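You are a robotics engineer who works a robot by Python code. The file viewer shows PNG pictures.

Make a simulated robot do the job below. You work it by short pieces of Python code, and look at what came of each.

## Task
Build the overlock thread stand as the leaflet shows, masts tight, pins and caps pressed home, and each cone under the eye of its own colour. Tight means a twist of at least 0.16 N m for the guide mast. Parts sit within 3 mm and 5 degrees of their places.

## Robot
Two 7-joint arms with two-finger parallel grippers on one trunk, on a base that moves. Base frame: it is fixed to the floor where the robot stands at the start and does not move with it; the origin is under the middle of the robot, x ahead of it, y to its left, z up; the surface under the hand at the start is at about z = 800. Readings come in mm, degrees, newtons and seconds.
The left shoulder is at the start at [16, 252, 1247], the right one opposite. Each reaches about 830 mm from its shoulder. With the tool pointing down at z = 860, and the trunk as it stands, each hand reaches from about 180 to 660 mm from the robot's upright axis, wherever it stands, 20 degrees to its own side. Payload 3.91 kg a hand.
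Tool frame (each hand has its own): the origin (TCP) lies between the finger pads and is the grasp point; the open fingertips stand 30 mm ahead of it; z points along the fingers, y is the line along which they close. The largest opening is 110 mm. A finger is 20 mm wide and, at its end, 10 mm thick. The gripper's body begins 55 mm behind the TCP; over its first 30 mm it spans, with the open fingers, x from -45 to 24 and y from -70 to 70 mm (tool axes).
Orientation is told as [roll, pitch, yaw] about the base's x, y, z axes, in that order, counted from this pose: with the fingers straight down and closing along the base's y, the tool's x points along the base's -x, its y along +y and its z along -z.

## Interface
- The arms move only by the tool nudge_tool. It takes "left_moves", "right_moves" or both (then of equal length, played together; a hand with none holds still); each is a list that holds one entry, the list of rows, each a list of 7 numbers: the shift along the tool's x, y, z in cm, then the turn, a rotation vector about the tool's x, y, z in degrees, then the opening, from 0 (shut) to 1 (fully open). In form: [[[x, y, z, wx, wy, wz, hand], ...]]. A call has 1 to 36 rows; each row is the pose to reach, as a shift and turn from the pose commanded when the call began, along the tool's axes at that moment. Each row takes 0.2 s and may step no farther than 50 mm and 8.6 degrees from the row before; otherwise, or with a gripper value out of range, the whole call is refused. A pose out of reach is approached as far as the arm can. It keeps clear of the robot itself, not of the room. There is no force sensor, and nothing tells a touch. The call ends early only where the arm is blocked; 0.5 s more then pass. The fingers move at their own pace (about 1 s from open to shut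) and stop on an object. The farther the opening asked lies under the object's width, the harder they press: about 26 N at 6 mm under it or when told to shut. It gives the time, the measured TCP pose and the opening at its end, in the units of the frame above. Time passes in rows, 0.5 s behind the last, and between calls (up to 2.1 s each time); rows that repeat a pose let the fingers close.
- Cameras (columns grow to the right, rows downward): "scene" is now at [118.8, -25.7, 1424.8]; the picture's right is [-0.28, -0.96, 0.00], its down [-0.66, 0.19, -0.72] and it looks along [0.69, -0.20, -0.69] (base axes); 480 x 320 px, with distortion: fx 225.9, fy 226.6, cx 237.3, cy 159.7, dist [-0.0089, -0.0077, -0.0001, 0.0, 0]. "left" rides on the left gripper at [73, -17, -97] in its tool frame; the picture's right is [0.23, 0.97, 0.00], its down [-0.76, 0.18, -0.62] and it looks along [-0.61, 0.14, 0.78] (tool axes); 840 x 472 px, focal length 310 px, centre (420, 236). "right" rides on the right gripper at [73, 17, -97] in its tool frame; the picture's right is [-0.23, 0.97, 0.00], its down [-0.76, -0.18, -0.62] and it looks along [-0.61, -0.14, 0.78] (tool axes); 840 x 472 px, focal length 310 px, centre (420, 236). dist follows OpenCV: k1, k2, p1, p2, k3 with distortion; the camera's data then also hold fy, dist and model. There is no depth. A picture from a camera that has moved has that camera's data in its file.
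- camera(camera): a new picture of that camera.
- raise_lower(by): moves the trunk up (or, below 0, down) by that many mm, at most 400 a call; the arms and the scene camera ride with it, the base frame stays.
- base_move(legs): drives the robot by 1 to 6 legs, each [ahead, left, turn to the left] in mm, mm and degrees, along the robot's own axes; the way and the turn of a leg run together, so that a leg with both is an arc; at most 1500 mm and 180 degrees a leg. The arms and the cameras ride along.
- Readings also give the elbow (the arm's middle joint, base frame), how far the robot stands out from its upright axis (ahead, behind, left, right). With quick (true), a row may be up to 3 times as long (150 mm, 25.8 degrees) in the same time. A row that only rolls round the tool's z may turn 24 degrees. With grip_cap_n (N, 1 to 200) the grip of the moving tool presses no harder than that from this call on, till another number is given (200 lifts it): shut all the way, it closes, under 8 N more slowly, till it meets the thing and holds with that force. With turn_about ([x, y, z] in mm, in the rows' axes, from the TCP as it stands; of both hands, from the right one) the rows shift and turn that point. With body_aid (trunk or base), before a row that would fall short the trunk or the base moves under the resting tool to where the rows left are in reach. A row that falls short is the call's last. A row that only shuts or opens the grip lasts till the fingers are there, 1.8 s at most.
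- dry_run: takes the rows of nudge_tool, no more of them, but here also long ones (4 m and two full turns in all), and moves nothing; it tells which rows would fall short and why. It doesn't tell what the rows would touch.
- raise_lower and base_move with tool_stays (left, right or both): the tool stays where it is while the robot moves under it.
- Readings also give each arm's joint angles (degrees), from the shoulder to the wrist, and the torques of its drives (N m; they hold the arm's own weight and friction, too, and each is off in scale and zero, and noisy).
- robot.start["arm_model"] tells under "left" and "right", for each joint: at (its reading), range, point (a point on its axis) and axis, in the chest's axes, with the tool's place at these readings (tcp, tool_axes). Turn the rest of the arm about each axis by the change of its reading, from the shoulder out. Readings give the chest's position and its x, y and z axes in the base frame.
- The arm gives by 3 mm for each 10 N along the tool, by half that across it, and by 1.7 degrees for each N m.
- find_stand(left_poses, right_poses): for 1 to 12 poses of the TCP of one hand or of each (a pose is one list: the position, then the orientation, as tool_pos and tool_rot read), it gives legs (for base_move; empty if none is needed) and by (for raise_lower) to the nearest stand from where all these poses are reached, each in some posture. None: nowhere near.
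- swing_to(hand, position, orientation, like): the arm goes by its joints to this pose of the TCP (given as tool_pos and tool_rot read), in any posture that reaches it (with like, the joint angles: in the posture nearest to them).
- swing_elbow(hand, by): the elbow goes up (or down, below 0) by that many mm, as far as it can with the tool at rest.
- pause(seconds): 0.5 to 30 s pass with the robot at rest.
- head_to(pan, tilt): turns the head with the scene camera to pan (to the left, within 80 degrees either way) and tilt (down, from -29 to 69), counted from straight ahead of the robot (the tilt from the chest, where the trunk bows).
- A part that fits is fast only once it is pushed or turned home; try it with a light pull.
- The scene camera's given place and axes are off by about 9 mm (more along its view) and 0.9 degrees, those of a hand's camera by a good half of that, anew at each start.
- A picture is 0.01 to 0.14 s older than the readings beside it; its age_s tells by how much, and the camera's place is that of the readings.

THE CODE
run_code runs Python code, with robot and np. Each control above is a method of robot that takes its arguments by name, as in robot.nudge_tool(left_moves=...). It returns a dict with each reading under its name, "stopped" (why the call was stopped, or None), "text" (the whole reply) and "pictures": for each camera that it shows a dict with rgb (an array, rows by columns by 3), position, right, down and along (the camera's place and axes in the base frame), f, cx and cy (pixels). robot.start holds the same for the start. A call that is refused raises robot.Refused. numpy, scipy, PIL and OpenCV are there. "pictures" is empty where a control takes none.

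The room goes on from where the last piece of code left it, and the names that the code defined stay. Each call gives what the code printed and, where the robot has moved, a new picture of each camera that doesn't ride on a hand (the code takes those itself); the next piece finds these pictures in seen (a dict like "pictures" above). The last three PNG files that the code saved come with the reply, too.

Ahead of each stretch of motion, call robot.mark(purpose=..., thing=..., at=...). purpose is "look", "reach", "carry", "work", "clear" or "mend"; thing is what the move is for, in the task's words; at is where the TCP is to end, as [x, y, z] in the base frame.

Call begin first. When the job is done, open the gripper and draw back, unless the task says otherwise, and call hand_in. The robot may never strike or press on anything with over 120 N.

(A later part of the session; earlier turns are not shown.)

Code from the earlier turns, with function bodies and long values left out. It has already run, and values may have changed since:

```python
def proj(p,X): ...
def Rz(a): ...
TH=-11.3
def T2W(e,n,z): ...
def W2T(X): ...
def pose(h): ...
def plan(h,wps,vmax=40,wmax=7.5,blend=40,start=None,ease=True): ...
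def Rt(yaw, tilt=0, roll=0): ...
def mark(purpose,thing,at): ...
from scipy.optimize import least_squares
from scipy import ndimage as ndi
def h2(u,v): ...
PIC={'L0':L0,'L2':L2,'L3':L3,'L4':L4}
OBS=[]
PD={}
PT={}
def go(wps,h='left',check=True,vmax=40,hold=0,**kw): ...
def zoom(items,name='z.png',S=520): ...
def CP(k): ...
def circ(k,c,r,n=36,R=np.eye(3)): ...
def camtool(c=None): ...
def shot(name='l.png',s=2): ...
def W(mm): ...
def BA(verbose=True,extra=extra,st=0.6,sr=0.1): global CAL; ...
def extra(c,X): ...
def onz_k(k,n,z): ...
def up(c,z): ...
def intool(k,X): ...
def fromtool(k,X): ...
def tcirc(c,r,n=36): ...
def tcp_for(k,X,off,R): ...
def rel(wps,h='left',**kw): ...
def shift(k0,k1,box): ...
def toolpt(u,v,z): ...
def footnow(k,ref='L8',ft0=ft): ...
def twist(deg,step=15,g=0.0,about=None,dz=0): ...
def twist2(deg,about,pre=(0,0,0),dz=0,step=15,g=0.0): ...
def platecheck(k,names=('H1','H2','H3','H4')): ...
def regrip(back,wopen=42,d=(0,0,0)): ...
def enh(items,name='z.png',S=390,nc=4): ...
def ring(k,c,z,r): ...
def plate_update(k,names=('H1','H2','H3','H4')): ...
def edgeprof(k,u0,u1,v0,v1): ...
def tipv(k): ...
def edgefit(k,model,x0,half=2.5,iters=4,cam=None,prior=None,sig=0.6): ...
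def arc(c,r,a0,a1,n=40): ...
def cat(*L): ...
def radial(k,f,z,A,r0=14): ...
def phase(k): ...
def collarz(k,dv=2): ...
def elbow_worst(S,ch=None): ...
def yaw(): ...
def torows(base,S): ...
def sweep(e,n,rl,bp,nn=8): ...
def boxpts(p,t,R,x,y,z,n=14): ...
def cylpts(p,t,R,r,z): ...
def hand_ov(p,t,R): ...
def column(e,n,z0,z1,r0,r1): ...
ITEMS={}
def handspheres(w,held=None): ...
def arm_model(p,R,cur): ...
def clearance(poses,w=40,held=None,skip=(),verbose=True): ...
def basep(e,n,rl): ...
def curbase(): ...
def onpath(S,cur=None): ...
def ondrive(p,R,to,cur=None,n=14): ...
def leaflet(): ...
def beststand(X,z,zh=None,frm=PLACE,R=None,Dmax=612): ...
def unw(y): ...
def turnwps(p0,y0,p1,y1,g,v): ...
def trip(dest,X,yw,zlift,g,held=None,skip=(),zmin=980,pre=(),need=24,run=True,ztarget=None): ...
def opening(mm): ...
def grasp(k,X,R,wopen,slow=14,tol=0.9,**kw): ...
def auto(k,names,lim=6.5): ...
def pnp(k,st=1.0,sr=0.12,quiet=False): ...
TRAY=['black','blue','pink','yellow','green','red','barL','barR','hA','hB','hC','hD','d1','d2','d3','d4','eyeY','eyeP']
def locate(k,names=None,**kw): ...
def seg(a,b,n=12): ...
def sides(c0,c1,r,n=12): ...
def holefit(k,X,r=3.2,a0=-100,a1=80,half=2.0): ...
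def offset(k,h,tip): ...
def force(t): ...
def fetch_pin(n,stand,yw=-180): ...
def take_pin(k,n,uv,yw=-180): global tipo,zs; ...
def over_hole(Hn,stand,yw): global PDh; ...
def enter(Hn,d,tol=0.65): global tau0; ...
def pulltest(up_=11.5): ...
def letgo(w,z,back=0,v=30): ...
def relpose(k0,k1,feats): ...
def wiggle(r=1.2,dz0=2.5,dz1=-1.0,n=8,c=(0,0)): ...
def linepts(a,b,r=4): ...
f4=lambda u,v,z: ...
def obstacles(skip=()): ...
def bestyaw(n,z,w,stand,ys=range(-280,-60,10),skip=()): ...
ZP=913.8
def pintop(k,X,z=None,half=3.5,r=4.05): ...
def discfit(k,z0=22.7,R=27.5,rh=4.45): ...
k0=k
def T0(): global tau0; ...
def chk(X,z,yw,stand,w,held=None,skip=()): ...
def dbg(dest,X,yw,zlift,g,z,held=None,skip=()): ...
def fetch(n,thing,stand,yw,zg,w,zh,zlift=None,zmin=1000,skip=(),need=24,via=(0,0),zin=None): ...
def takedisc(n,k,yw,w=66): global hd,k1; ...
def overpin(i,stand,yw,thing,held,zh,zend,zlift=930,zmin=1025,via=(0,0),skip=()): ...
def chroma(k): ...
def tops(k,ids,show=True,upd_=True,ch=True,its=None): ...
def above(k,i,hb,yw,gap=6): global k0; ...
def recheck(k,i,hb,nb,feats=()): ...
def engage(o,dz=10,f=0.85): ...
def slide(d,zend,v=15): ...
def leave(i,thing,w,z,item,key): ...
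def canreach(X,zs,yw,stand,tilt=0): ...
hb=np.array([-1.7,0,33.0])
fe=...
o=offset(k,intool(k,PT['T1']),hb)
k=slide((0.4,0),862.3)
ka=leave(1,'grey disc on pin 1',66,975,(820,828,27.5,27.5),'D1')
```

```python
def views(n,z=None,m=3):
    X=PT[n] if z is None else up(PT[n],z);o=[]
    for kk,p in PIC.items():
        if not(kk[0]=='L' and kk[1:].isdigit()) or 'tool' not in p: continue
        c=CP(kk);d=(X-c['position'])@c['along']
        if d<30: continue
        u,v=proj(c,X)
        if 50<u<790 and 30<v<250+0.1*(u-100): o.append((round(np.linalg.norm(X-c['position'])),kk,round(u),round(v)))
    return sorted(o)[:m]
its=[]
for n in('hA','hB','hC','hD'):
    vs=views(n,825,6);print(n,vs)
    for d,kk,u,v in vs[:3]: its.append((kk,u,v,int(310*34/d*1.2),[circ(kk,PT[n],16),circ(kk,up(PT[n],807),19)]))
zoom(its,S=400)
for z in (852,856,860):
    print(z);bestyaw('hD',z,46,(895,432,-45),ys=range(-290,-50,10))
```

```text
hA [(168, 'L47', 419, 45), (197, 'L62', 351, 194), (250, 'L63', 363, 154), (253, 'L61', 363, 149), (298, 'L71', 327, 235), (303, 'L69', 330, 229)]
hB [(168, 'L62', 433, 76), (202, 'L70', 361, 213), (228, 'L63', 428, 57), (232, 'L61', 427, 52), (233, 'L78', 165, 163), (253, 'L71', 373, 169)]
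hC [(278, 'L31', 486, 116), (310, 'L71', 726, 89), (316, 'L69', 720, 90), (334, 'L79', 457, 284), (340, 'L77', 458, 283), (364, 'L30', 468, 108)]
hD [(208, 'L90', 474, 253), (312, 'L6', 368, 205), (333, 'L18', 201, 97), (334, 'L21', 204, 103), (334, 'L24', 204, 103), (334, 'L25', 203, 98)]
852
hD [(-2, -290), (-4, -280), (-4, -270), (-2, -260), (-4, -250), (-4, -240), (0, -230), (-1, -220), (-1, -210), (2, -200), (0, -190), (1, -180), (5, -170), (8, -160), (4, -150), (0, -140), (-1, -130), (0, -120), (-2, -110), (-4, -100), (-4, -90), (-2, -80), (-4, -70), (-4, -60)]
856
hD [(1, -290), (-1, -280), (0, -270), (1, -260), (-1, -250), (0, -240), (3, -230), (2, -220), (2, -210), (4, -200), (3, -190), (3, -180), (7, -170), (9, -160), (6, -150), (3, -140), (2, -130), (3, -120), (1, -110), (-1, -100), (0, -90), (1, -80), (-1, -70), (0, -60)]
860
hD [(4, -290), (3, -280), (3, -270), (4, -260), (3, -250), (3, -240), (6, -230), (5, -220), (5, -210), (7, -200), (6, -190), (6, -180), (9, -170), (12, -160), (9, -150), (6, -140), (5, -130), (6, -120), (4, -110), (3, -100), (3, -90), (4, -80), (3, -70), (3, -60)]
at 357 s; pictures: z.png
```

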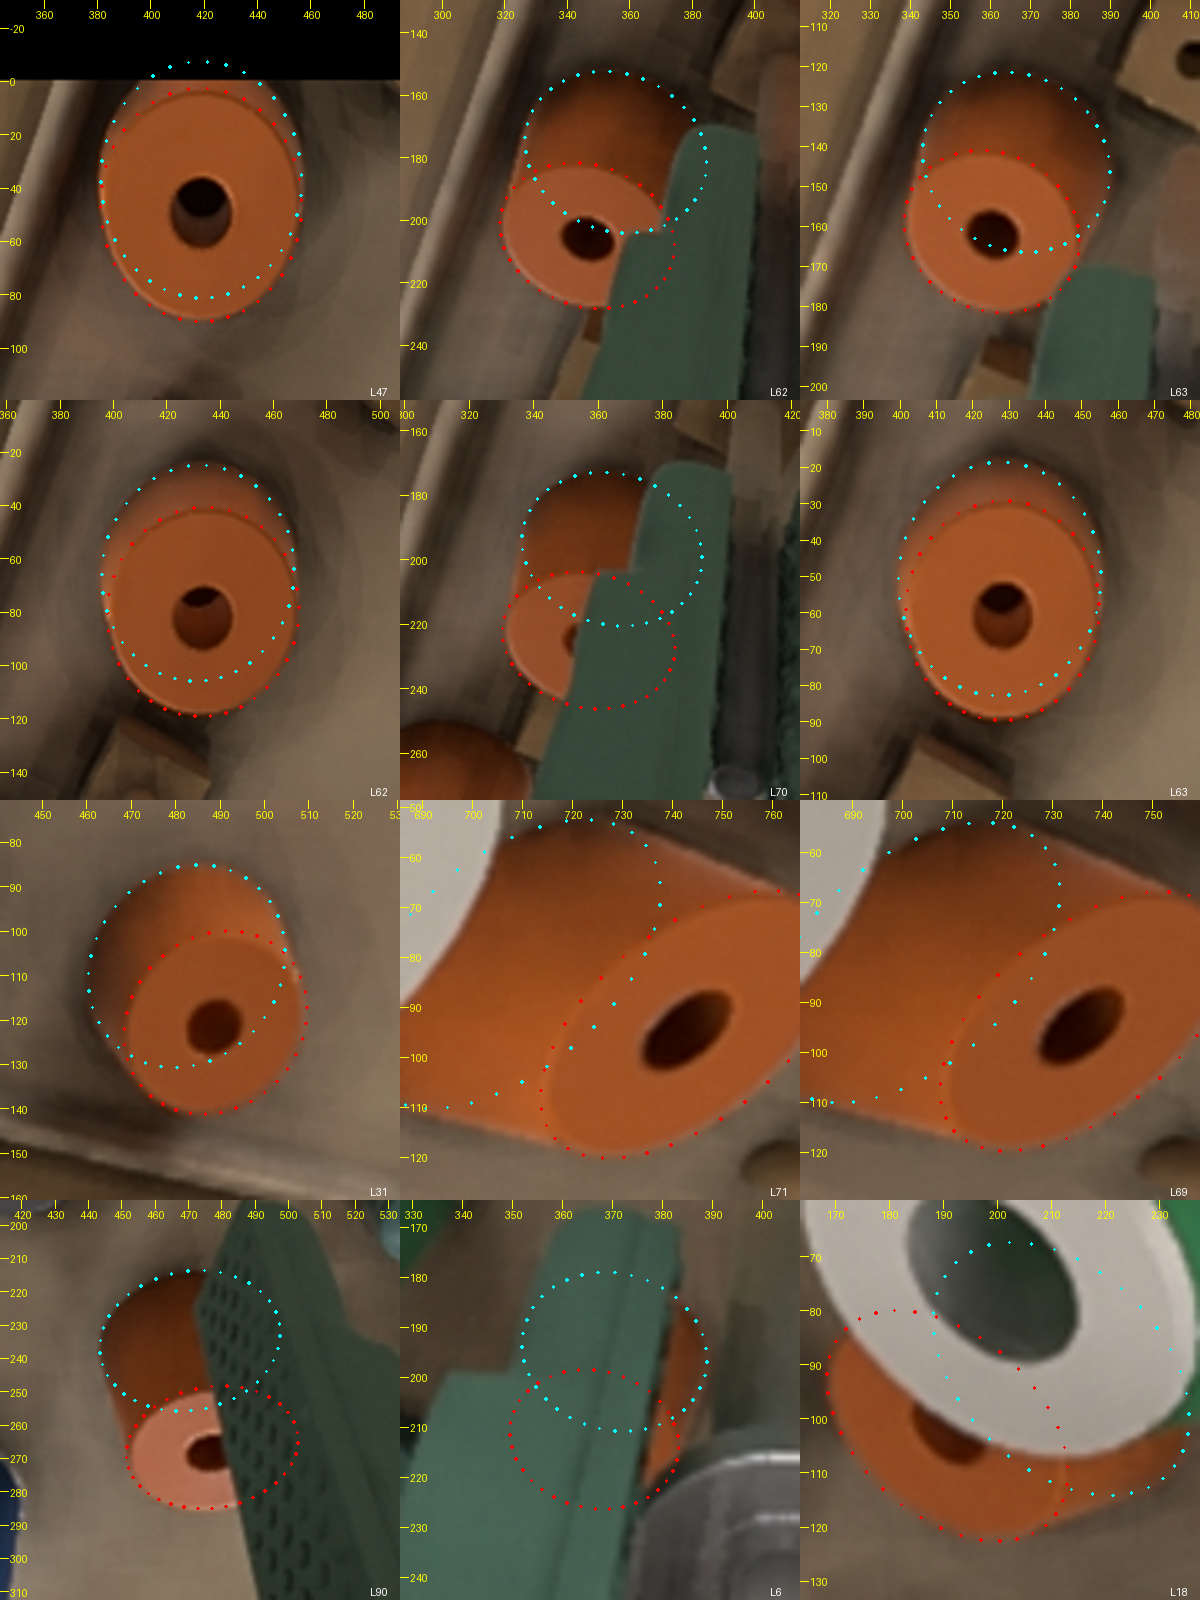

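```python
def hop(X,yw,zlift,zend,g,held=None,skip=(),need=20,zin=None,run=True,slow=10,zmin=0):
    """arm-only move: up, over, down to zend above X"""
    p,R=pose('left');y0=unw(yaw());w=g*110 if not held else 2*held[2];zin=zin or zend+20
    for z in range(int(max(zlift,zin,zmin)),1200,10):
        a=up(p,zlift);b=up(X,zin);m1=up(a+(b-a)*.25,z);m2=up(a+(b-a)*.75,z)
        wps=[(a,R,g,35)]+turnwps(a,y0,m1,y0+(yw-y0)*.3,g,42)+turnwps(m1,y0+(yw-y0)*.3,m2,y0+(yw-y0)*.75,g,42)+turnwps(m2,y0+(yw-y0)*.75,b,yw,g,42)
        S=plan('left',wps);S2=[s for s in S if np.linalg.norm((s[0]-p)[:2])>3]
        if clearance(onpath(S2),w,held,skip,False)>=need: break
    else: clearance(onpath(S2),w,held,skip);raise RuntimeError('no clear way')
    print('hop z',z,len(S));clearance(onpath(S2),w,held,skip)
    if zin>zend+21: wps+=[(up(X,zend+20),Rt(yw),g,40)]
    wps+=[(up(X,zend),Rt(yw),g,slow)]
    if run: go(wps)
for yw in (-166,-163,-160,-157):
    print(yw,end=' ');clearance([(up(PT['hD'],zz),Rt(yw),curbase()) for zz in np.arange(857,1050,15)],46,None,['hD'])
hop(PT['hD'],-161,1060,905,W(46),zin=975,run=False)
```

```text
-166 clear [('body/blue', 9), ('body-/green', 11), ('finger/blue', 17), ('finger/cap1', 19), ('body/green', 29)] reach 470 511 q2 85 89
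-163 clear [('body-/green', 10), ('body/blue', 11), ('finger/blue', 18), ('finger/cap1', 19), ('body/green', 28)] reach 470 511 q2 85 89
-160 clear [('body-/green', 10), ('body/blue', 13), ('finger/blue', 20), ('finger/cap1', 20), ('body/green', 28)] reach 470 511 q2 85 89
-157 clear [('body-/green', 10), ('body/blue', 14), ('finger/cap1', 21), ('finger/blue', 21), ('body/green', 27)] reach 470 511 q2 85 89
hop z 1080 13
clear [('finger/sL', 24), ('finger/blue', 50), ('finger/green', 67), ('finger/leaflet', 80), ('body/leaflet', 84)] reach 430 477 q2 67 88
at 357 s; pictures: none, as the robot has not moved
```

```python
mark('reach','orange cone holder',up(PT['hD'],857))
hop(PT['hD'],-159,1060,910,W(46),zin=980)
k=shot();locate(k);print(intool(k,PT['hD']))
```

```text
hop z 1080 13
clear [('finger/sL', 24), ('finger/blue', 54), ('finger/green', 69), ('finger/leaflet', 80), ('body/leaflet', 84)] reach 430 476 q2 67 88
t 360.8 stop None baseT [891.3 433. ] -49.6 | T [1029.6 -238.1  907.5] [0.1, 0.2, -159.5] w 46.0 
   q [66.6, 88.8, -81.8, 91.5, 88.4, -64.8, -5.3] tau [7.62, 9.49, 5.03, 0.39, 0.12, 0.18, -0.2] elb [1232.3  -45.1 1232.6]
picture L119 given-derived [ 1.1 -1.9  2.1]
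pnp L119 ['hD'] [-1.25, 0.07, 0.4, -0.0, 0.05, -0.01] maxres 0.03
[ 0.6 -0.  68.9]
at 361 s; pictures: scene, l.png
```

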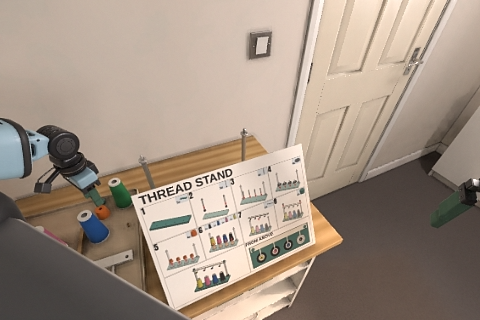

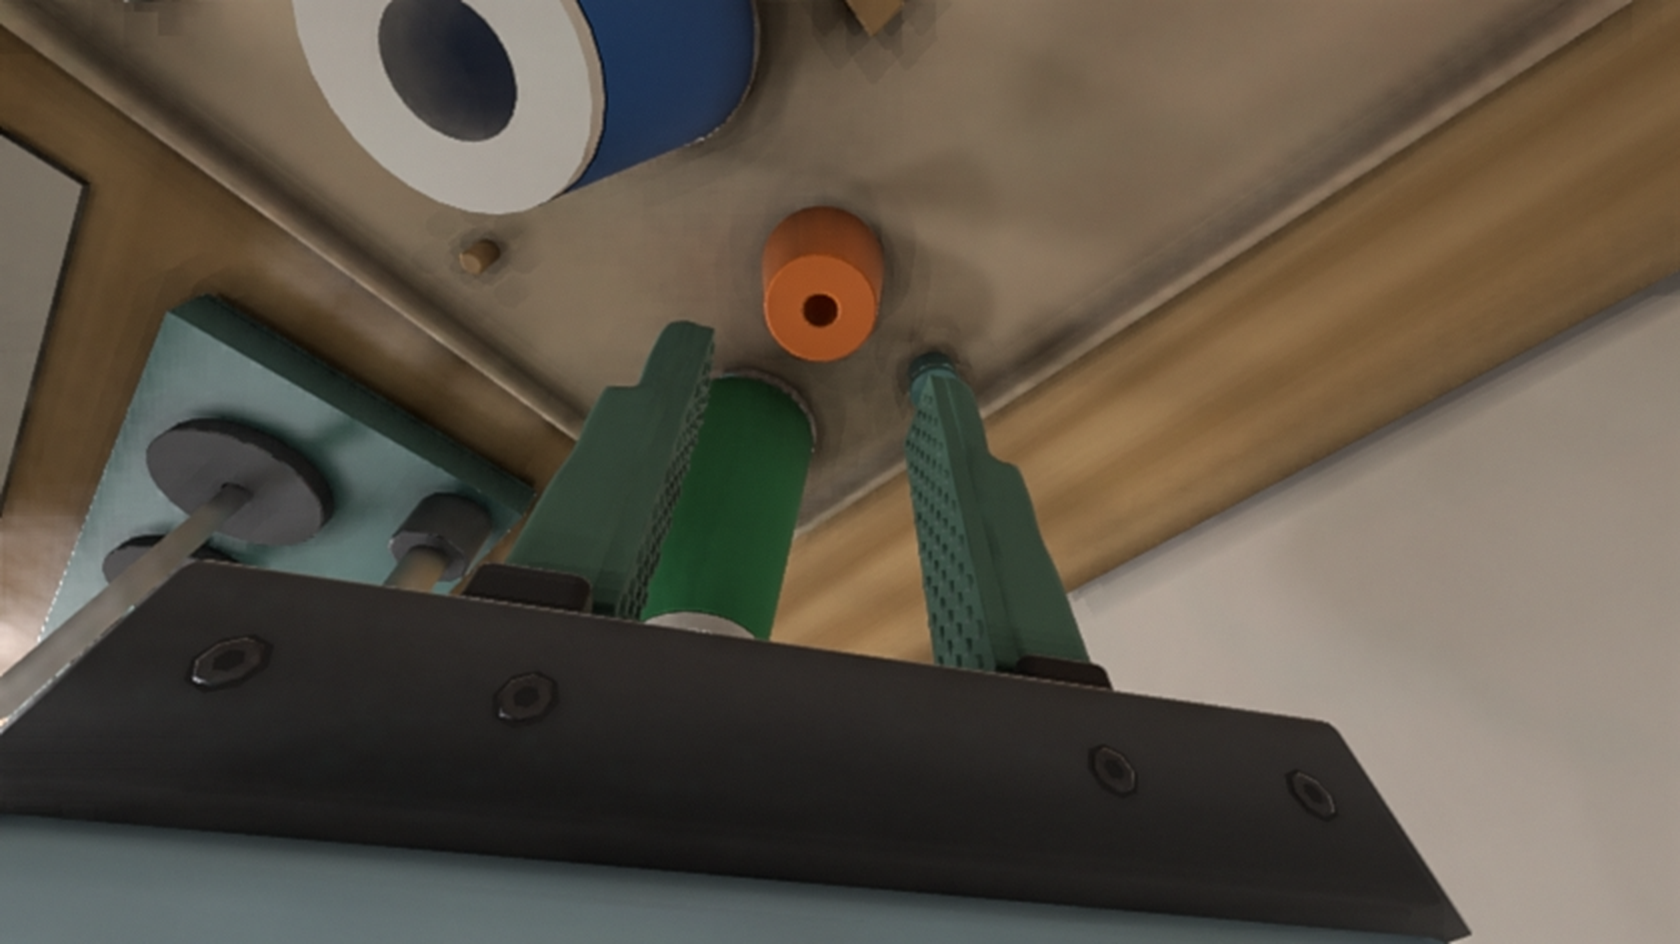

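```python
def holderfit(k,z0,rt=15.6,rh=4.6):
    ct=camtool()
    x,E,M=edgefit(k,lambda x:cat(arc([x[0],x[1],z0],x[2],0,350,36),arc([x[0],x[1],z0],x[3],120,240,24)),[0,0,rh,rt],half=4,cam=ct,iters=5)
    return x,E,M
print(holderfit(k,68.9)[0])
grasp(k,up(PT['hD'],857),Rt(-159),46)
k1=shot('z1.png',1);z0=intool(k1,PT['hD'])[2]
x,E,M=holderfit(k1,z0);print(z0,x)
zoom([(k1,408,190,60,[E,M,tcirc([x[0],x[1],z0+32],19)])])
```

```text
[ 0.8 -0.2  4.8 15.5]
t 362.4 stop None baseT [891.3 433. ] -49.6 | T [1030.  -236.7  858.4] [-0.4, 0.1, -158.9] w 46.0 
   q [62.1, 84.7, -84.1, 86.6, 88.7, -57.8, -5.8] tau [7.65, 10.3, 4.34, 0.2, 0.18, 0.14, -0.14] elb [1215.9  -55.6 1217.2]
off in tool [-0.3  1.   1.8]
t 363.2 stop None baseT [891.3 433. ] -49.5 | T [1030.5 -238.3  859.1] [-0.1, -0.5, -158.8] w 31.8 
   q [62.0, 84.8, -84.1, 86.7, 88.5, -57.2, -5.8] tau [7.95, 11.22, 4.5, 1.15, 0.14, 0.22, -0.23] elb [1215.9  -54.  1212.5]
picture L120 given-derived [ 0.5 -1.8  0.3]
20.109373957944726 [-0.4 -0.3  4.9 15.7]
at 363 s; pictures: scene, z1.png, z.png
```

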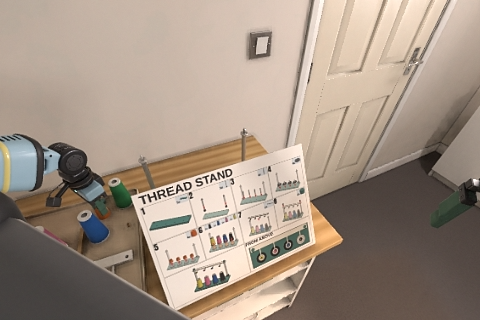

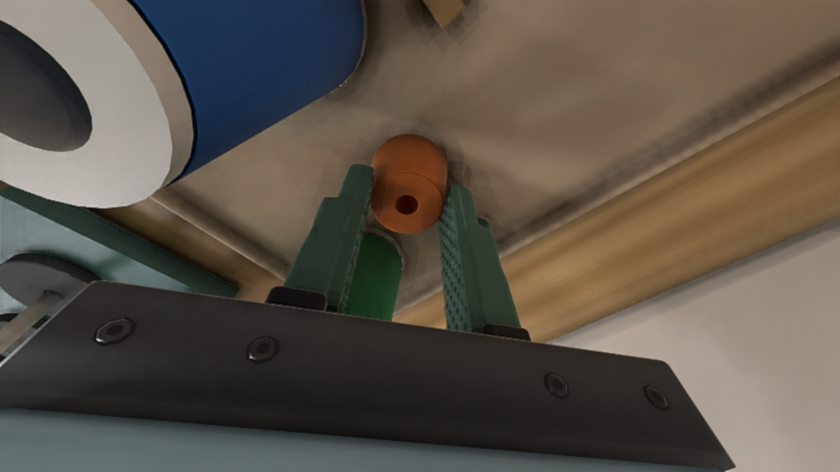

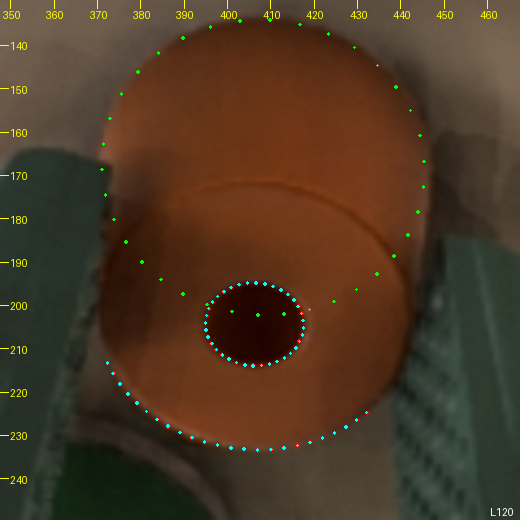

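```python
del ITEMS['hD'];TRAY.remove('hD')
HH=(19,51,16,19)
mark('carry','orange cone holder onto the left-hand pin',up(PT['H1'],879))
hop(PT['H1']+Rz(TH)@[-3,0,0],-216,975,1035,0.0,held=HH,zin=1075,need=22)
k=shot();tops(k,[1])
```

```text
hop z 1095 14
clear [('held/sL', 25), ('finger/sL', 40), ('held/green', 47), ('finger/blue', 76), ('finger/green', 77)] reach 432 467 q2 64 88
t 366.7 stop None baseT [891.3 433. ] -49.6 | T [ 820.4 -143.5 1034.4] [-0.3, 0.1, 144.2] w 31.8 
   q [77.9, 67.8, -66.1, 106.0, 83.0, -95.3, -28.6] tau [13.1, 5.53, 5.52, 1.93, 0.18, 0.13, -0.26] elb [1122.6  -92.7 1201.1]
picture L121 given-derived [ 1.8 -0.3  0.4]
L121 T1 [ 820.9 -140.2  913.8] vs hole [-3.7  0.8] score 21.0 tool [ -1.2  -2.6 120.6]
at 367 s; pictures: scene, l.png, z.png
```

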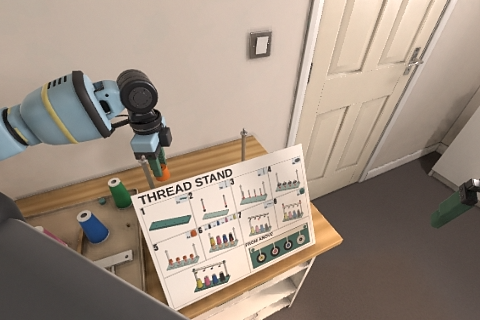

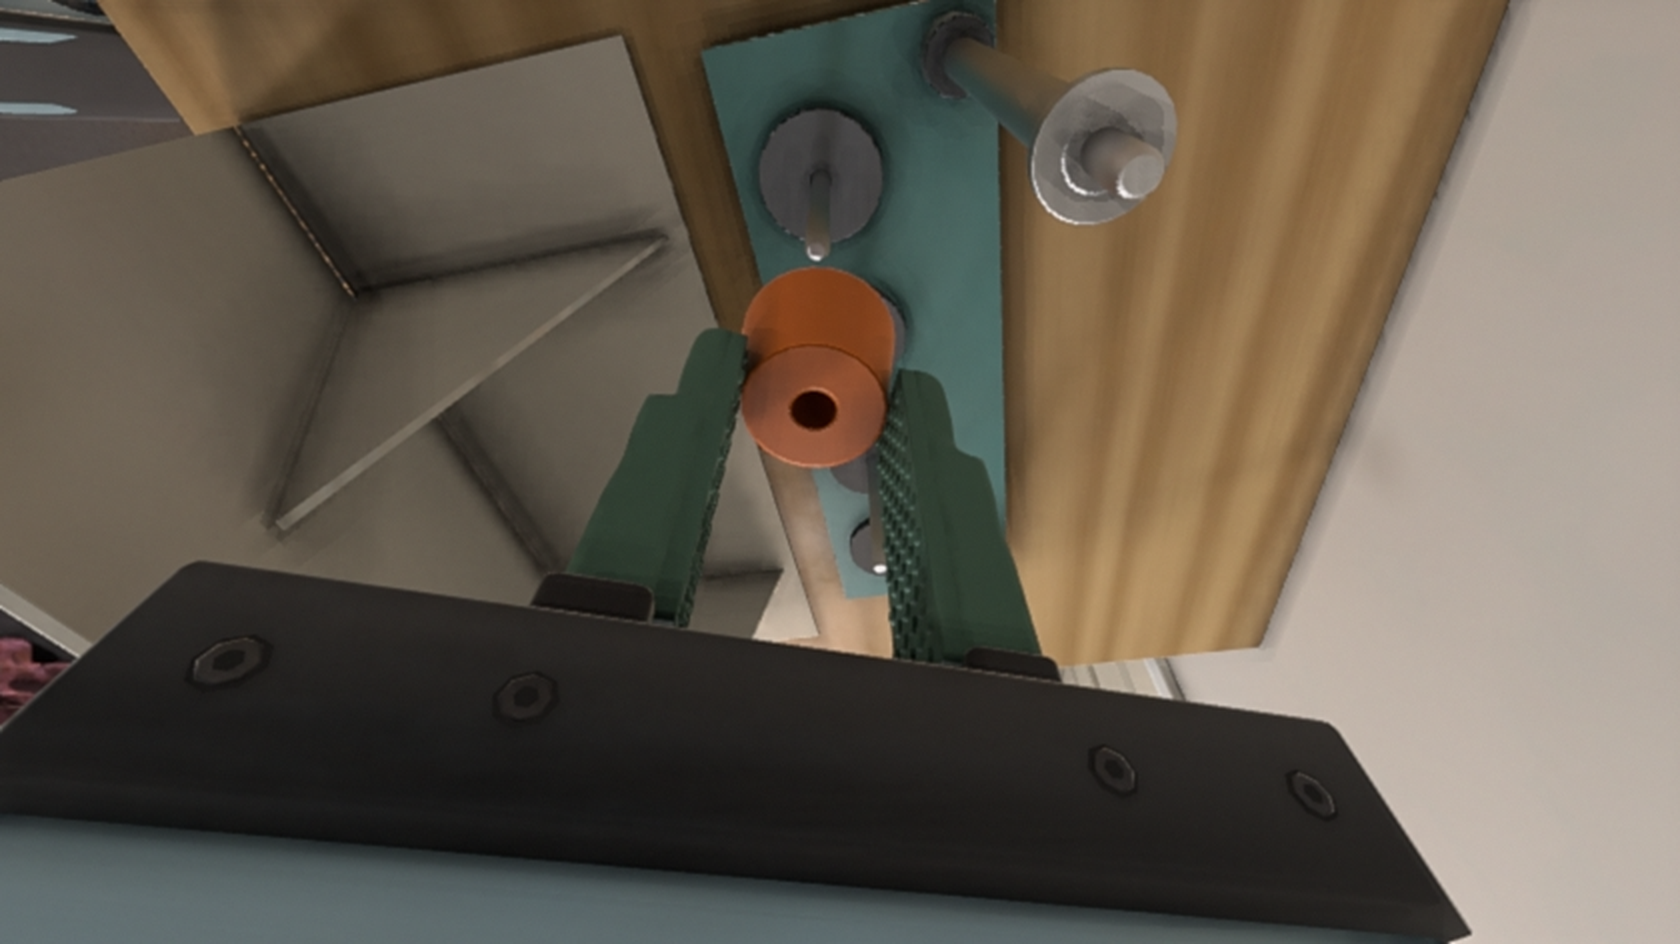

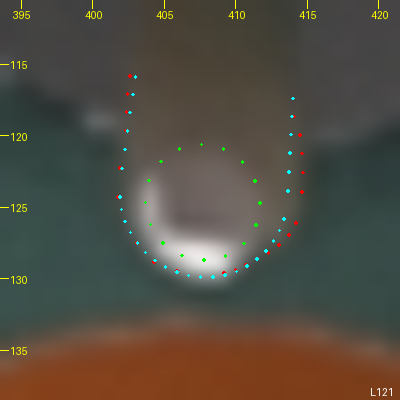

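```python
ct=camtool()
# calibrate base radius on the standing holder
x,E,M=edgefit('L119',lambda x:cat(arc([x[0],x[1],68.9],4.8,0,350,36),arc([x[0],x[1],68.9],x[2],0,350,36),arc([x[0],x[1],68.9+32],x[3],-75,55,24)),[.8,-.2,15.5,19],half=3,cam=ct);print(x)
RT,RB=x[2],x[3]
def hfit(k,z0=19):
    x,E,M=edgefit(k,lambda x:cat(arc(x[:3],4.8,0,350,36),arc(x[:3],RT,115,235,24),arc(x[:3],RT,-60,40,16),arc([x[3],x[4],x[2]+32],RB,-80,60,30)),[0,0,z0,0,0],half=3.5,cam=ct,iters=5,prior=lambda y:[(y[2]-z0)/1.0])
    print('holder top',x[:3],'bottom',x[3:]);return x,E,M
x1,_,_=hfit(k1);x,E,M=hfit(k)
def discon(k,i,a0=-180,a1=180):
    X=up(PT['H%d'%i],827.6);d=X[:2]-CP(k)['position'][:2];a=np.degrees(np.arctan2(d[1],d[0]))
    y,E,M=edgefit(k,lambda x:cat(arc([*x,827.6],27.5,a+20,a+100,16),arc([*x,827.6],27.5,a-100,a-20,16),arc([*x,827.6],27.5,a+130,a+230,10)),X[:2],half=3.5);Y=np.r_[y,827.6];print('disc',i,W2T(Y),'vs hole',W2T(Y-X)[:2]);return Y,E,M
D,E2,M2=discon(k,1)
zoom([(k,408,185,60,[E,M]),(k,410,88,40,[E2,M2,circ(k,D,4.8)]),(k,478,28,28,[circ(k,PT['sL'],14)])])
```

```text
[ 0.7 -0.3 15.5 19. ]
holder top [ 0.8 -0.4 18.1] bottom [ 0.7 -0.2]
holder top [ 0.4 -0.3 18.5] bottom [ 1.  -0.2]
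disc 1 [ 823.1 -139.8  827.6] vs hole [-1.4  1.2]
at 367 s; pictures: z.png
```

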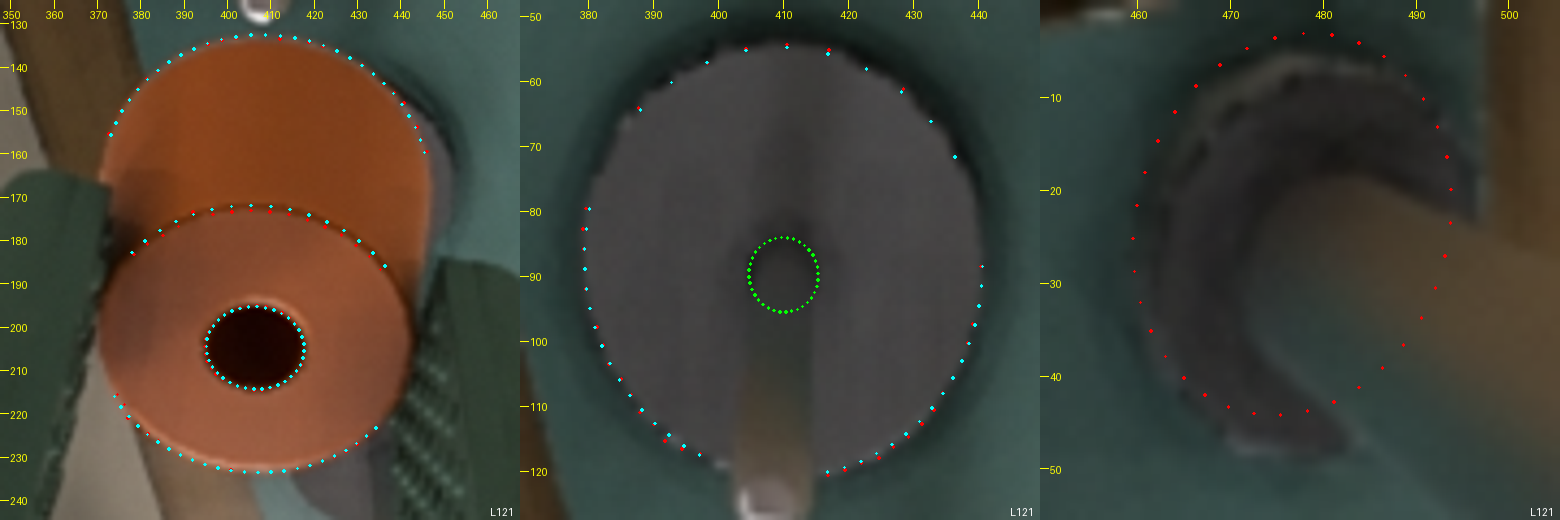

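```python
def PL(x,pts):
    """plate pose x=(e,n,deg) in table axes; pts in plate axes (origin hole 1) -> world"""
    pts=np.atleast_2d(np.array(pts,float));q=pts@Rz(x[2]).T+[x[0],x[1],0];return q@Rz(TH).T
print(np.allclose(PL((0,0,0),[[100,50,3]])[0],T2W(100,50,3)))
def pose_from_holes(k):
    ob=[o for o in OBS if o[0]==k and o[1] in('H1','H2','H3','H4')]
    f=lambda x:np.ravel([proj(CP(k),PL(x,[[-80*(int(o[1][1])-1),0,819.6]])[0])-o[2:4] for o in ob])
    s=least_squares(f,[824,-141,-1]);print(k,s.x,np.abs(s.fun).max());return s.x
its=[]
for kk in('L13','L44','L14'):
    x=pose_from_holes(kk)
    ov=np.array([proj(CP(kk),q) for q in PL(x,[[a,b,819.6] for a in(52,-292) for b in np.linspace(-80,40,13)]+[[a,b,819.6] for b in(40,-80) for a in np.linspace(-292,52,30)])])
    its.append((kk,420,236,420,[ov]))
zoom(its,S=840)
```

```text
True
L13 [ 822.8 -139.3   -0.8] 0.04525725220349841
L44 [ 824.6 -140.9   -0.9] 0.14397089971123478
L14 [ 822.9 -139.2   -0.7] 0.10418002402195725
at 367 s; pictures: none, as the robot has not moved
```

```python
zoom(its[:2],'z3.png',S=800)
```

```text
at 367 s; pictures: z3.png
```

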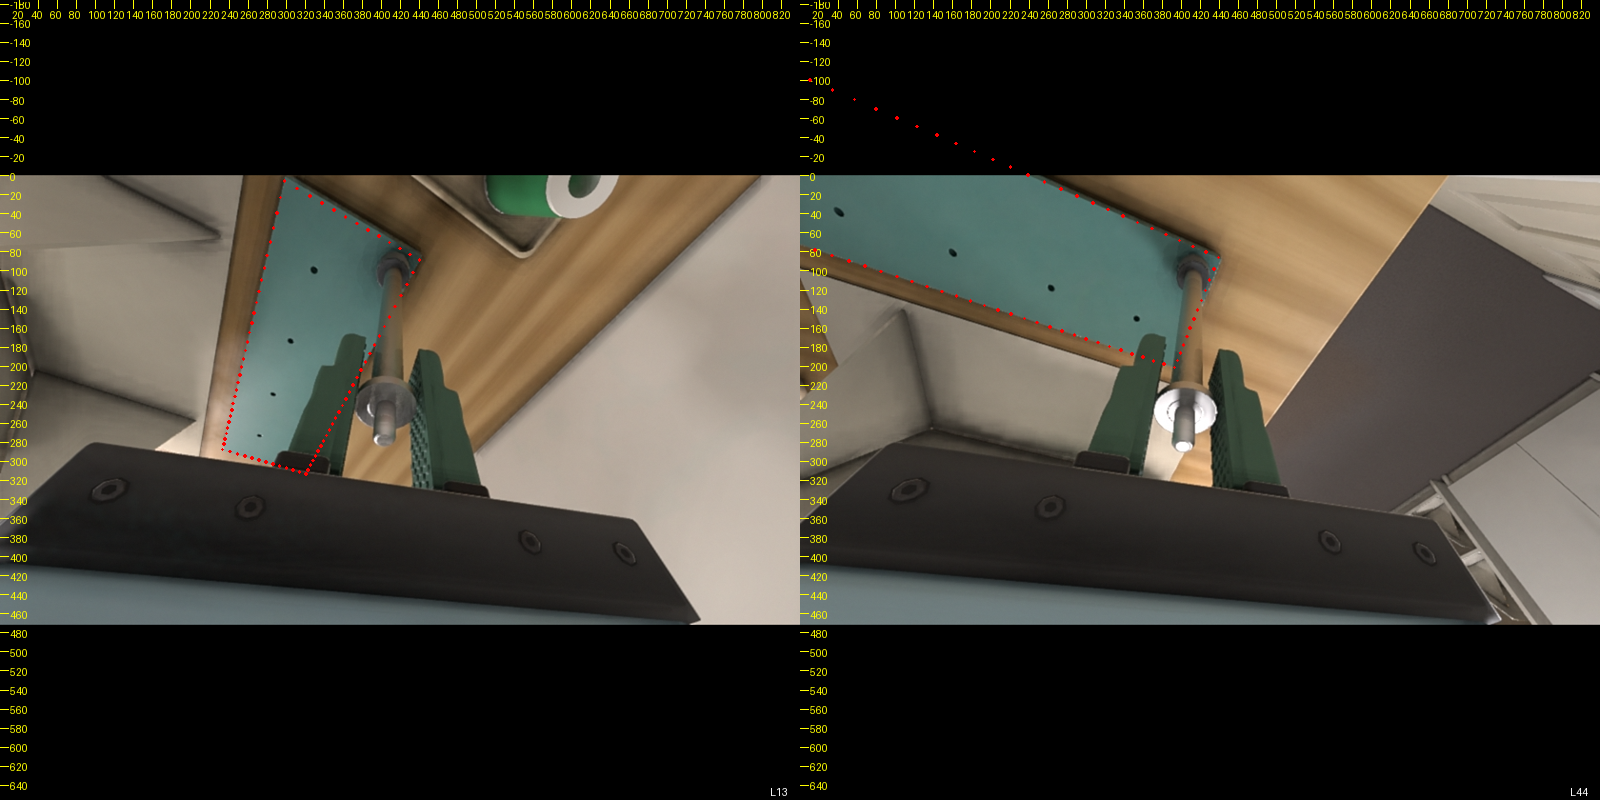

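```python
def edge1(kk,x,a,b,ax,v0,half=4):
    def mod(y):
        A=list(a);B=list(b);A.insert(ax,y[0]);B.insert(ax,y[0]);P=PL(x,[A+[819.6],B+[819.6]]);return seg(P[0],P[1],30)
    y,E,M=edgefit(kk,mod,[v0],half=half,iters=5);return round(y[0],2),E,M
x13=pose_from_holes('L13');x44=pose_from_holes('L44');ov13=[];ov44=[]
for nm,kk,x,a,b,ax,v0 in(('front','L13',x13,[40],[-280],1,39),('back','L13',x13,[10],[-40],1,-80),('left','L13',x13,[25],[-50],0,55),('right','L13',x13,[35],[-10],0,-294),
                         ('front','L44',x44,[-30],[-240],1,39),('back','L44',x44,[-130],[-250],1,-80),('right','L44',x44,[-65],[-78],0,-294)):
    y,E,M=edge1(kk,x,a,b,ax,v0);print(nm,kk,y);(ov13 if kk=='L13' else ov44).append(M)
zoom([('L13',340,140,150,ov13),('L44',330,120,150,ov44)],'z3.png',S=800)
```

```text
L13 [ 822.8 -139.3   -0.8] 0.04525725220349841
L44 [ 824.6 -140.9   -0.9] 0.14397089971123478
front L13 40.06
back L13 -75.82
left L13 55.17
right L13 -294.34
front L44 39.92
back L44 -79.97
right L44 -295.2
at 367 s; pictures: z3.png
```

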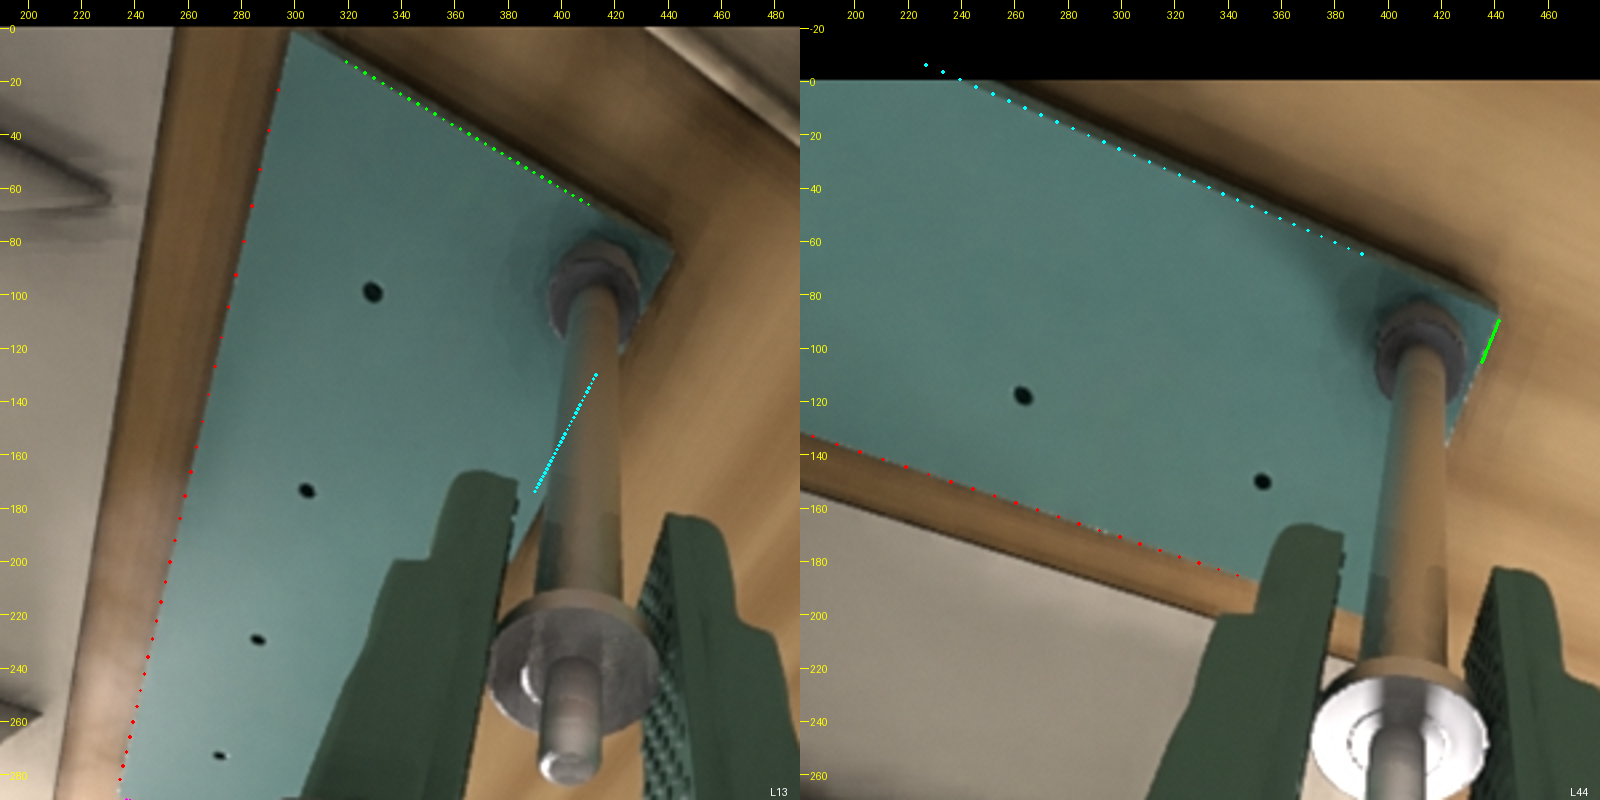

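```python
PX=np.array([823.,-140.,-0.9]);PLP={}
def platefit(k,x0=None,show=False,setpt=True):
    global PX
    PD.pop(k,None);c=CP(k);im=np.stack([ndi.gaussian_filter(PIC[k]['rgb'][...,i].astype(float),0.8) for i in range(3)],-1);x=np.r_[PX if x0 is None else x0,0.]
    P=[];Tn=[];Nn=[];eid=[]
    for j,(a,b,nr) in enumerate((((-291,40),(51,40),(0,1)),((-291,-80),(51,-80),(0,-1)),((55,-76),(55,36),(1,0)),((-295,-76),(-295,36),(-1,0)))):
        a=np.array(a,float);b=np.array(b,float);n=int(np.linalg.norm(b-a)/3)
        for t in np.linspace(0,1,n): P.append([*(a+(b-a)*t),819.6]);Tn.append([*((b-a)/np.linalg.norm(b-a)),0]);Nn.append([*nr,0]);eid.append(j)
    P,Tn,Nn,eid=map(np.array,(P,Tn,Nn,eid))
    def pj(X):
        Y=(X-c['position'])@np.array([c['right'],c['down'],c['along']]).T;return Y[:,:2]/np.maximum(Y[:,2:],1)*c['f']+[c['cx'],c['cy']]
    def col(uv): return np.stack([ndi.map_coordinates(im[...,i],[uv[:,1],uv[:,0]],order=1) for i in range(3)],-1)
    for half,m in((6,7),(2.5,3.5),(2,3)):
        uv=pj(PL(x,P)+[0,0,x[3]]);t=pj(PL(x,P+Tn*.1)+[0,0,x[3]])-uv;t/=np.linalg.norm(t,axis=1)[:,None]+1e-9;nm=np.c_[-t[:,1],t[:,0]]
        nm*=np.sign(((pj(PL(x,P+Nn)+[0,0,x[3]])-uv)*nm).sum(1))[:,None]
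        ci=col(uv-nm*m);co=col(uv+nm*m);ok=(uv[:,0]>8)&(uv[:,0]<832)&(uv[:,1]>6)&(uv[:,1]<272+0.14*(uv[:,0]-100))
        ok&=(ci[:,1]>ci[:,0]*1.08)&(ci[:,2]>ci[:,0]*1.05)&(ci[:,2]>ci[:,1]*0.86)
        side=(W2T(c['position'])[:2]-(P@Rz(x[2]).T)[:,:2]-x[:2]);side=(side*Nn[:,:2]).sum(1)
        ok&=np.where(side>8,co.sum(1)<ci.sum(1)*0.8,co[:,0]>co[:,2]*1.1)
        def mod(y): return PL(y,P[ok])+[0,0,y[3]],(Tn[ok]@Rz(y[2]+TH).T)
        xp=x.copy();x,E,M=edgefit(k,mod,x,half=half,iters=3,prior=lambda y:[y[3]/0.5,(y[0]-xp[0])/20,(y[1]-xp[1])/20])
    r=np.min(np.linalg.norm(M[:,None]-E[None],axis=2),1)
    print('plate',k,np.round(x,2).tolist(),'pts per edge',np.bincount(eid[ok],minlength=4).tolist(),'med res',round(float(np.median(r)),2))
    PD[k]=np.array([0,0,-x[3],0,0,0.]);PLP[k]=x[:3].copy()
    if setpt:
        PX=x[:3].copy()
        for i in range(1,5): PT['H%d'%i]=PL(x,[[-80*(i-1),0,819.6]])[0]
        PT['sL']=PL(x,[[36,-62,819.6]])[0];PT['sR']=PL(x,[[-276,-62,819.6]])[0]
    if show: zoom([(k,420,236,420,[E,M])],'z3.png',S=1100)
    return x
def toplate(k,X): x=PLP[k];return Rz(-x[2])@(W2T(X)-[x[0],x[1],0])
for kk in ('L13','L44','L92','L93','L96','L99','L100','L103','L106','L107','L109','L111','L114','L115','L118'):
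    old=PD.get(kk);platefit(kk,setpt=False)
    if kk in('L13','L44'): PD[kk]=old
platefit(k,show=True)
```

```text
plate L13 [822.71, -140.58, -0.74, 0.61] pts per edge [113, 15, 33, 4] med res 0.12
plate L44 [825.19, -141.04, -0.94, -0.13] pts per edge [98, 41, 0, 15] med res 0.14
plate L92 [823.89, -140.87, -0.81, -0.87] pts per edge [96, 4, 0, 30] med res 0.13
plate L93 [822.31, -140.6, -0.86, -0.53] pts per edge [57, 7, 0, 25] med res 0.14
plate L96 [823.41, -141.43, -0.89, 0.6] pts per edge [89, 5, 0, 31] med res 0.13
plate L99 [823.92, -140.27, -0.78, -0.21] pts per edge [107, 36, 1, 28] med res 0.12
plate L100 [824.49, -139.9, -0.77, 0.04] pts per edge [65, 38, 1, 24] med res 0.12
plate L103 [825.04, -139.56, -0.76, 0.23] pts per edge [91, 40, 0, 24] med res 0.12
plate L106 [824.65, -139.65, -0.69, -1.2] pts per edge [94, 64, 12, 24] med res 0.12
plate L107 [823.46, -140.64, -0.77, -0.89] pts per edge [56, 66, 13, 24] med res 0.13
plate L109 [823.54, -140.76, -0.79, -1.73] pts per edge [33, 67, 14, 20] med res 0.12
plate L111 [823.53, -140.87, -0.74, 0.49] pts per edge [86, 65, 13, 24] med res 0.12
plate L114 [825.04, -141.23, -0.7, -0.32] pts per edge [64, 56, 25, 20] med res 0.12
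plate L115 [825.44, -140.99, -0.76, -0.46] pts per edge [58, 46, 29, 0] med res 0.11
plate L118 [824.39, -140.27, -0.71, -0.1] pts per edge [103, 45, 27, 2] med res 0.12
plate L121 [824.24, -139.95, -0.81, 0.13] pts per edge [72, 83, 21, 10] med res 0.12
at 367 s; pictures: z3.png
```

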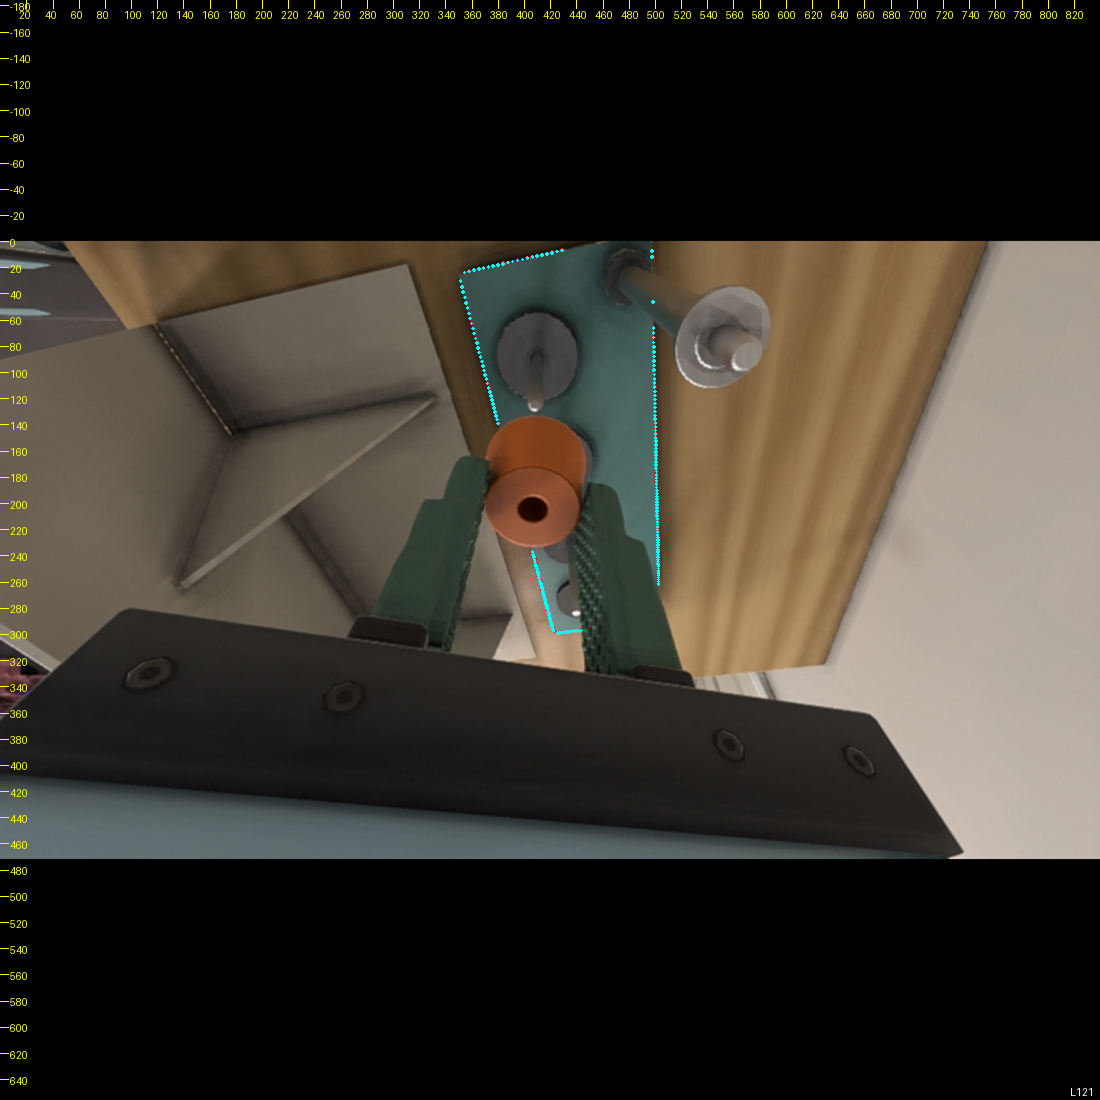

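```python
TP={}
def tips(k,ids,show=True,keep=True,its=None,r=4.2):
    it=[] if its is None else its;kk=chroma(k);x=PLP[k];o={}
    for i in ids:
        X1=PL(x,[[-80*(i-1),0,ZP]])[0]
        X,E,M,sc=max((pintop(kk,X1+d,r=r) for d in ([0,0,0],[2.5,0,0],[-2.5,0,0],[0,2.5,0],[0,-2.5,0],[-4.5,0,0])),key=lambda b:b[3])
        o[i]=toplate(k,X)[:2]-[-80*(i-1),0];print(k,'tip',i,'off its foot',np.round(o[i],1),'score',round(sc,1))
        it.append((k,*proj(CP(k),X),14,[E,M,circ(k,X,2.75,16)]))
        if keep: TP[i]=o[i]
    if show: zoom(it,S=400)
    return o
for kk,ids in (('L92',[2,3,4]),('L93',[3]),('L96',[3,4]),('L99',[2,3,4]),('L100',[2]),('L103',[2,3]),('L106',[1,2,3]),('L107',[1]),('L111',[1,2,3]),('L114',[1]),('L118',[1])): tips(kk,ids,False)
tips(k,[1])
```

```text
L92 tip 2 off its foot [1.3 0.4] score 29.2
L92 tip 3 off its foot [0.6 0.6] score 29.2
L92 tip 4 off its foot [ 0.  -0.6] score 24.3
L93 tip 3 off its foot [0.6 0.6] score 27.8
L96 tip 3 off its foot [0.5 0.6] score 27.0
L96 tip 4 off its foot [ 2.8 -2. ] score 22.8
L99 tip 2 off its foot [0.2 0.2] score 30.3
L99 tip 3 off its foot [-0.5  0.7] score 30.4
L99 tip 4 off its foot [ 1.8 -1.8] score 27.6
L100 tip 2 off its foot [0.6 0.5] score 26.9
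L103 tip 2 off its foot [0.2 0.3] score 26.4
L103 tip 3 off its foot [-3.8 -0.3] score 18.4
L106 tip 1 off its foot [0.  0.4] score 28.6
L106 tip 2 off its foot [0.4 0.3] score 27.9
L106 tip 3 off its foot [-4.1  0. ] score 27.4
L107 tip 1 off its foot [-0.1  0.5] score 26.6
L111 tip 1 off its foot [0.  0.1] score 26.4
L111 tip 2 off its foot [-1.3 -2.5] score 25.3
L111 tip 3 off its foot [-3.7  0.1] score 18.0
L114 tip 1 off its foot [-1.6  0.3] score 29.0
L118 tip 1 off its foot [-4.  -0.5] score 23.8
L121 tip 1 off its foot [-3.2 -0.4] score 22.9
at 367 s; pictures: z.png
```

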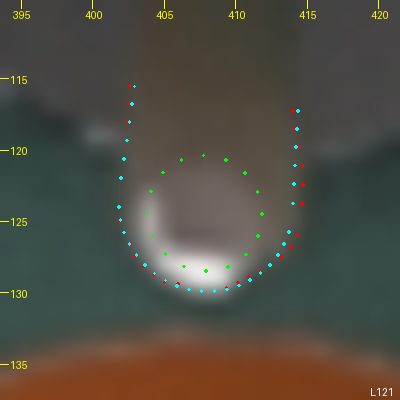

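```python
def tipw(k,i): return PL(PLP[k],[[-80*(i-1)+TP[i][0],TP[i][1],ZP]])[0]
def recheck2(k,i,hb,fe):
    X0=PT['T%d'%i];relpose(k0,k,fe);a=offset(k,intool(k,X0),hb)
    platefit(k);b=offset(k,intool(k,tipw(k,i)),hb);print('offset by patches',a,'by plate',b);return 0.5*(a+b)
PT['T1']=tipw(k,1);hb=np.array([0.9,-0.2,50.5])
k=above(k,1,hb,-216)
fe=[(*h2(703,51),819.6,7),(*h2(623,36),802,8),(*h2(240,126),802,8),(*h2(662,237),803,8),(*h2(355,294),803,8),(*h2(820,115),827.6,14)]
o=recheck2(k,1,hb,fe)
```

```text
t 368.1 stop None baseT [891.3 433. ] -49.6 | T [ 821.5 -140.1  970.8] [0.0, 0.0, 143.7] w 31.8 
   q [71.1, 67.2, -68.6, 105.3, 77.8, -87.3, -29.0] tau [13.33, 5.89, 6.05, 2.22, 0.09, 0.18, -0.26] elb [1124.4  -90.2 1178.8]
picture L122 given-derived [ 0.8 -1.4  1.1]
    [351.  25.] 0.96 [-0.3 -0.1]
    [311.  18.] 0.98 [-0.5  0.1]
    [120.  63.] 0.78 [-1.9  0.3]
    [331. 118.] 0.86 [0.2 0.3]
    [177. 147.] 0.91 [1.9 4. ]
    [410.  57.] 0.94 [-0.4 -0.2]
relpose L122 6 [0.07, 0.54, -0.74, -0.12, 0.07, -0.1] res 3.14
plate L122 [824.47, -139.74, -0.85, -0.12] pts per edge [71, 87, 24, 0] med res 0.12
offset by patches [-1.2 -0.4 -5.8] by plate [-1.1  0.2 -6.6]
at 368 s; pictures: scene, l.png
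```

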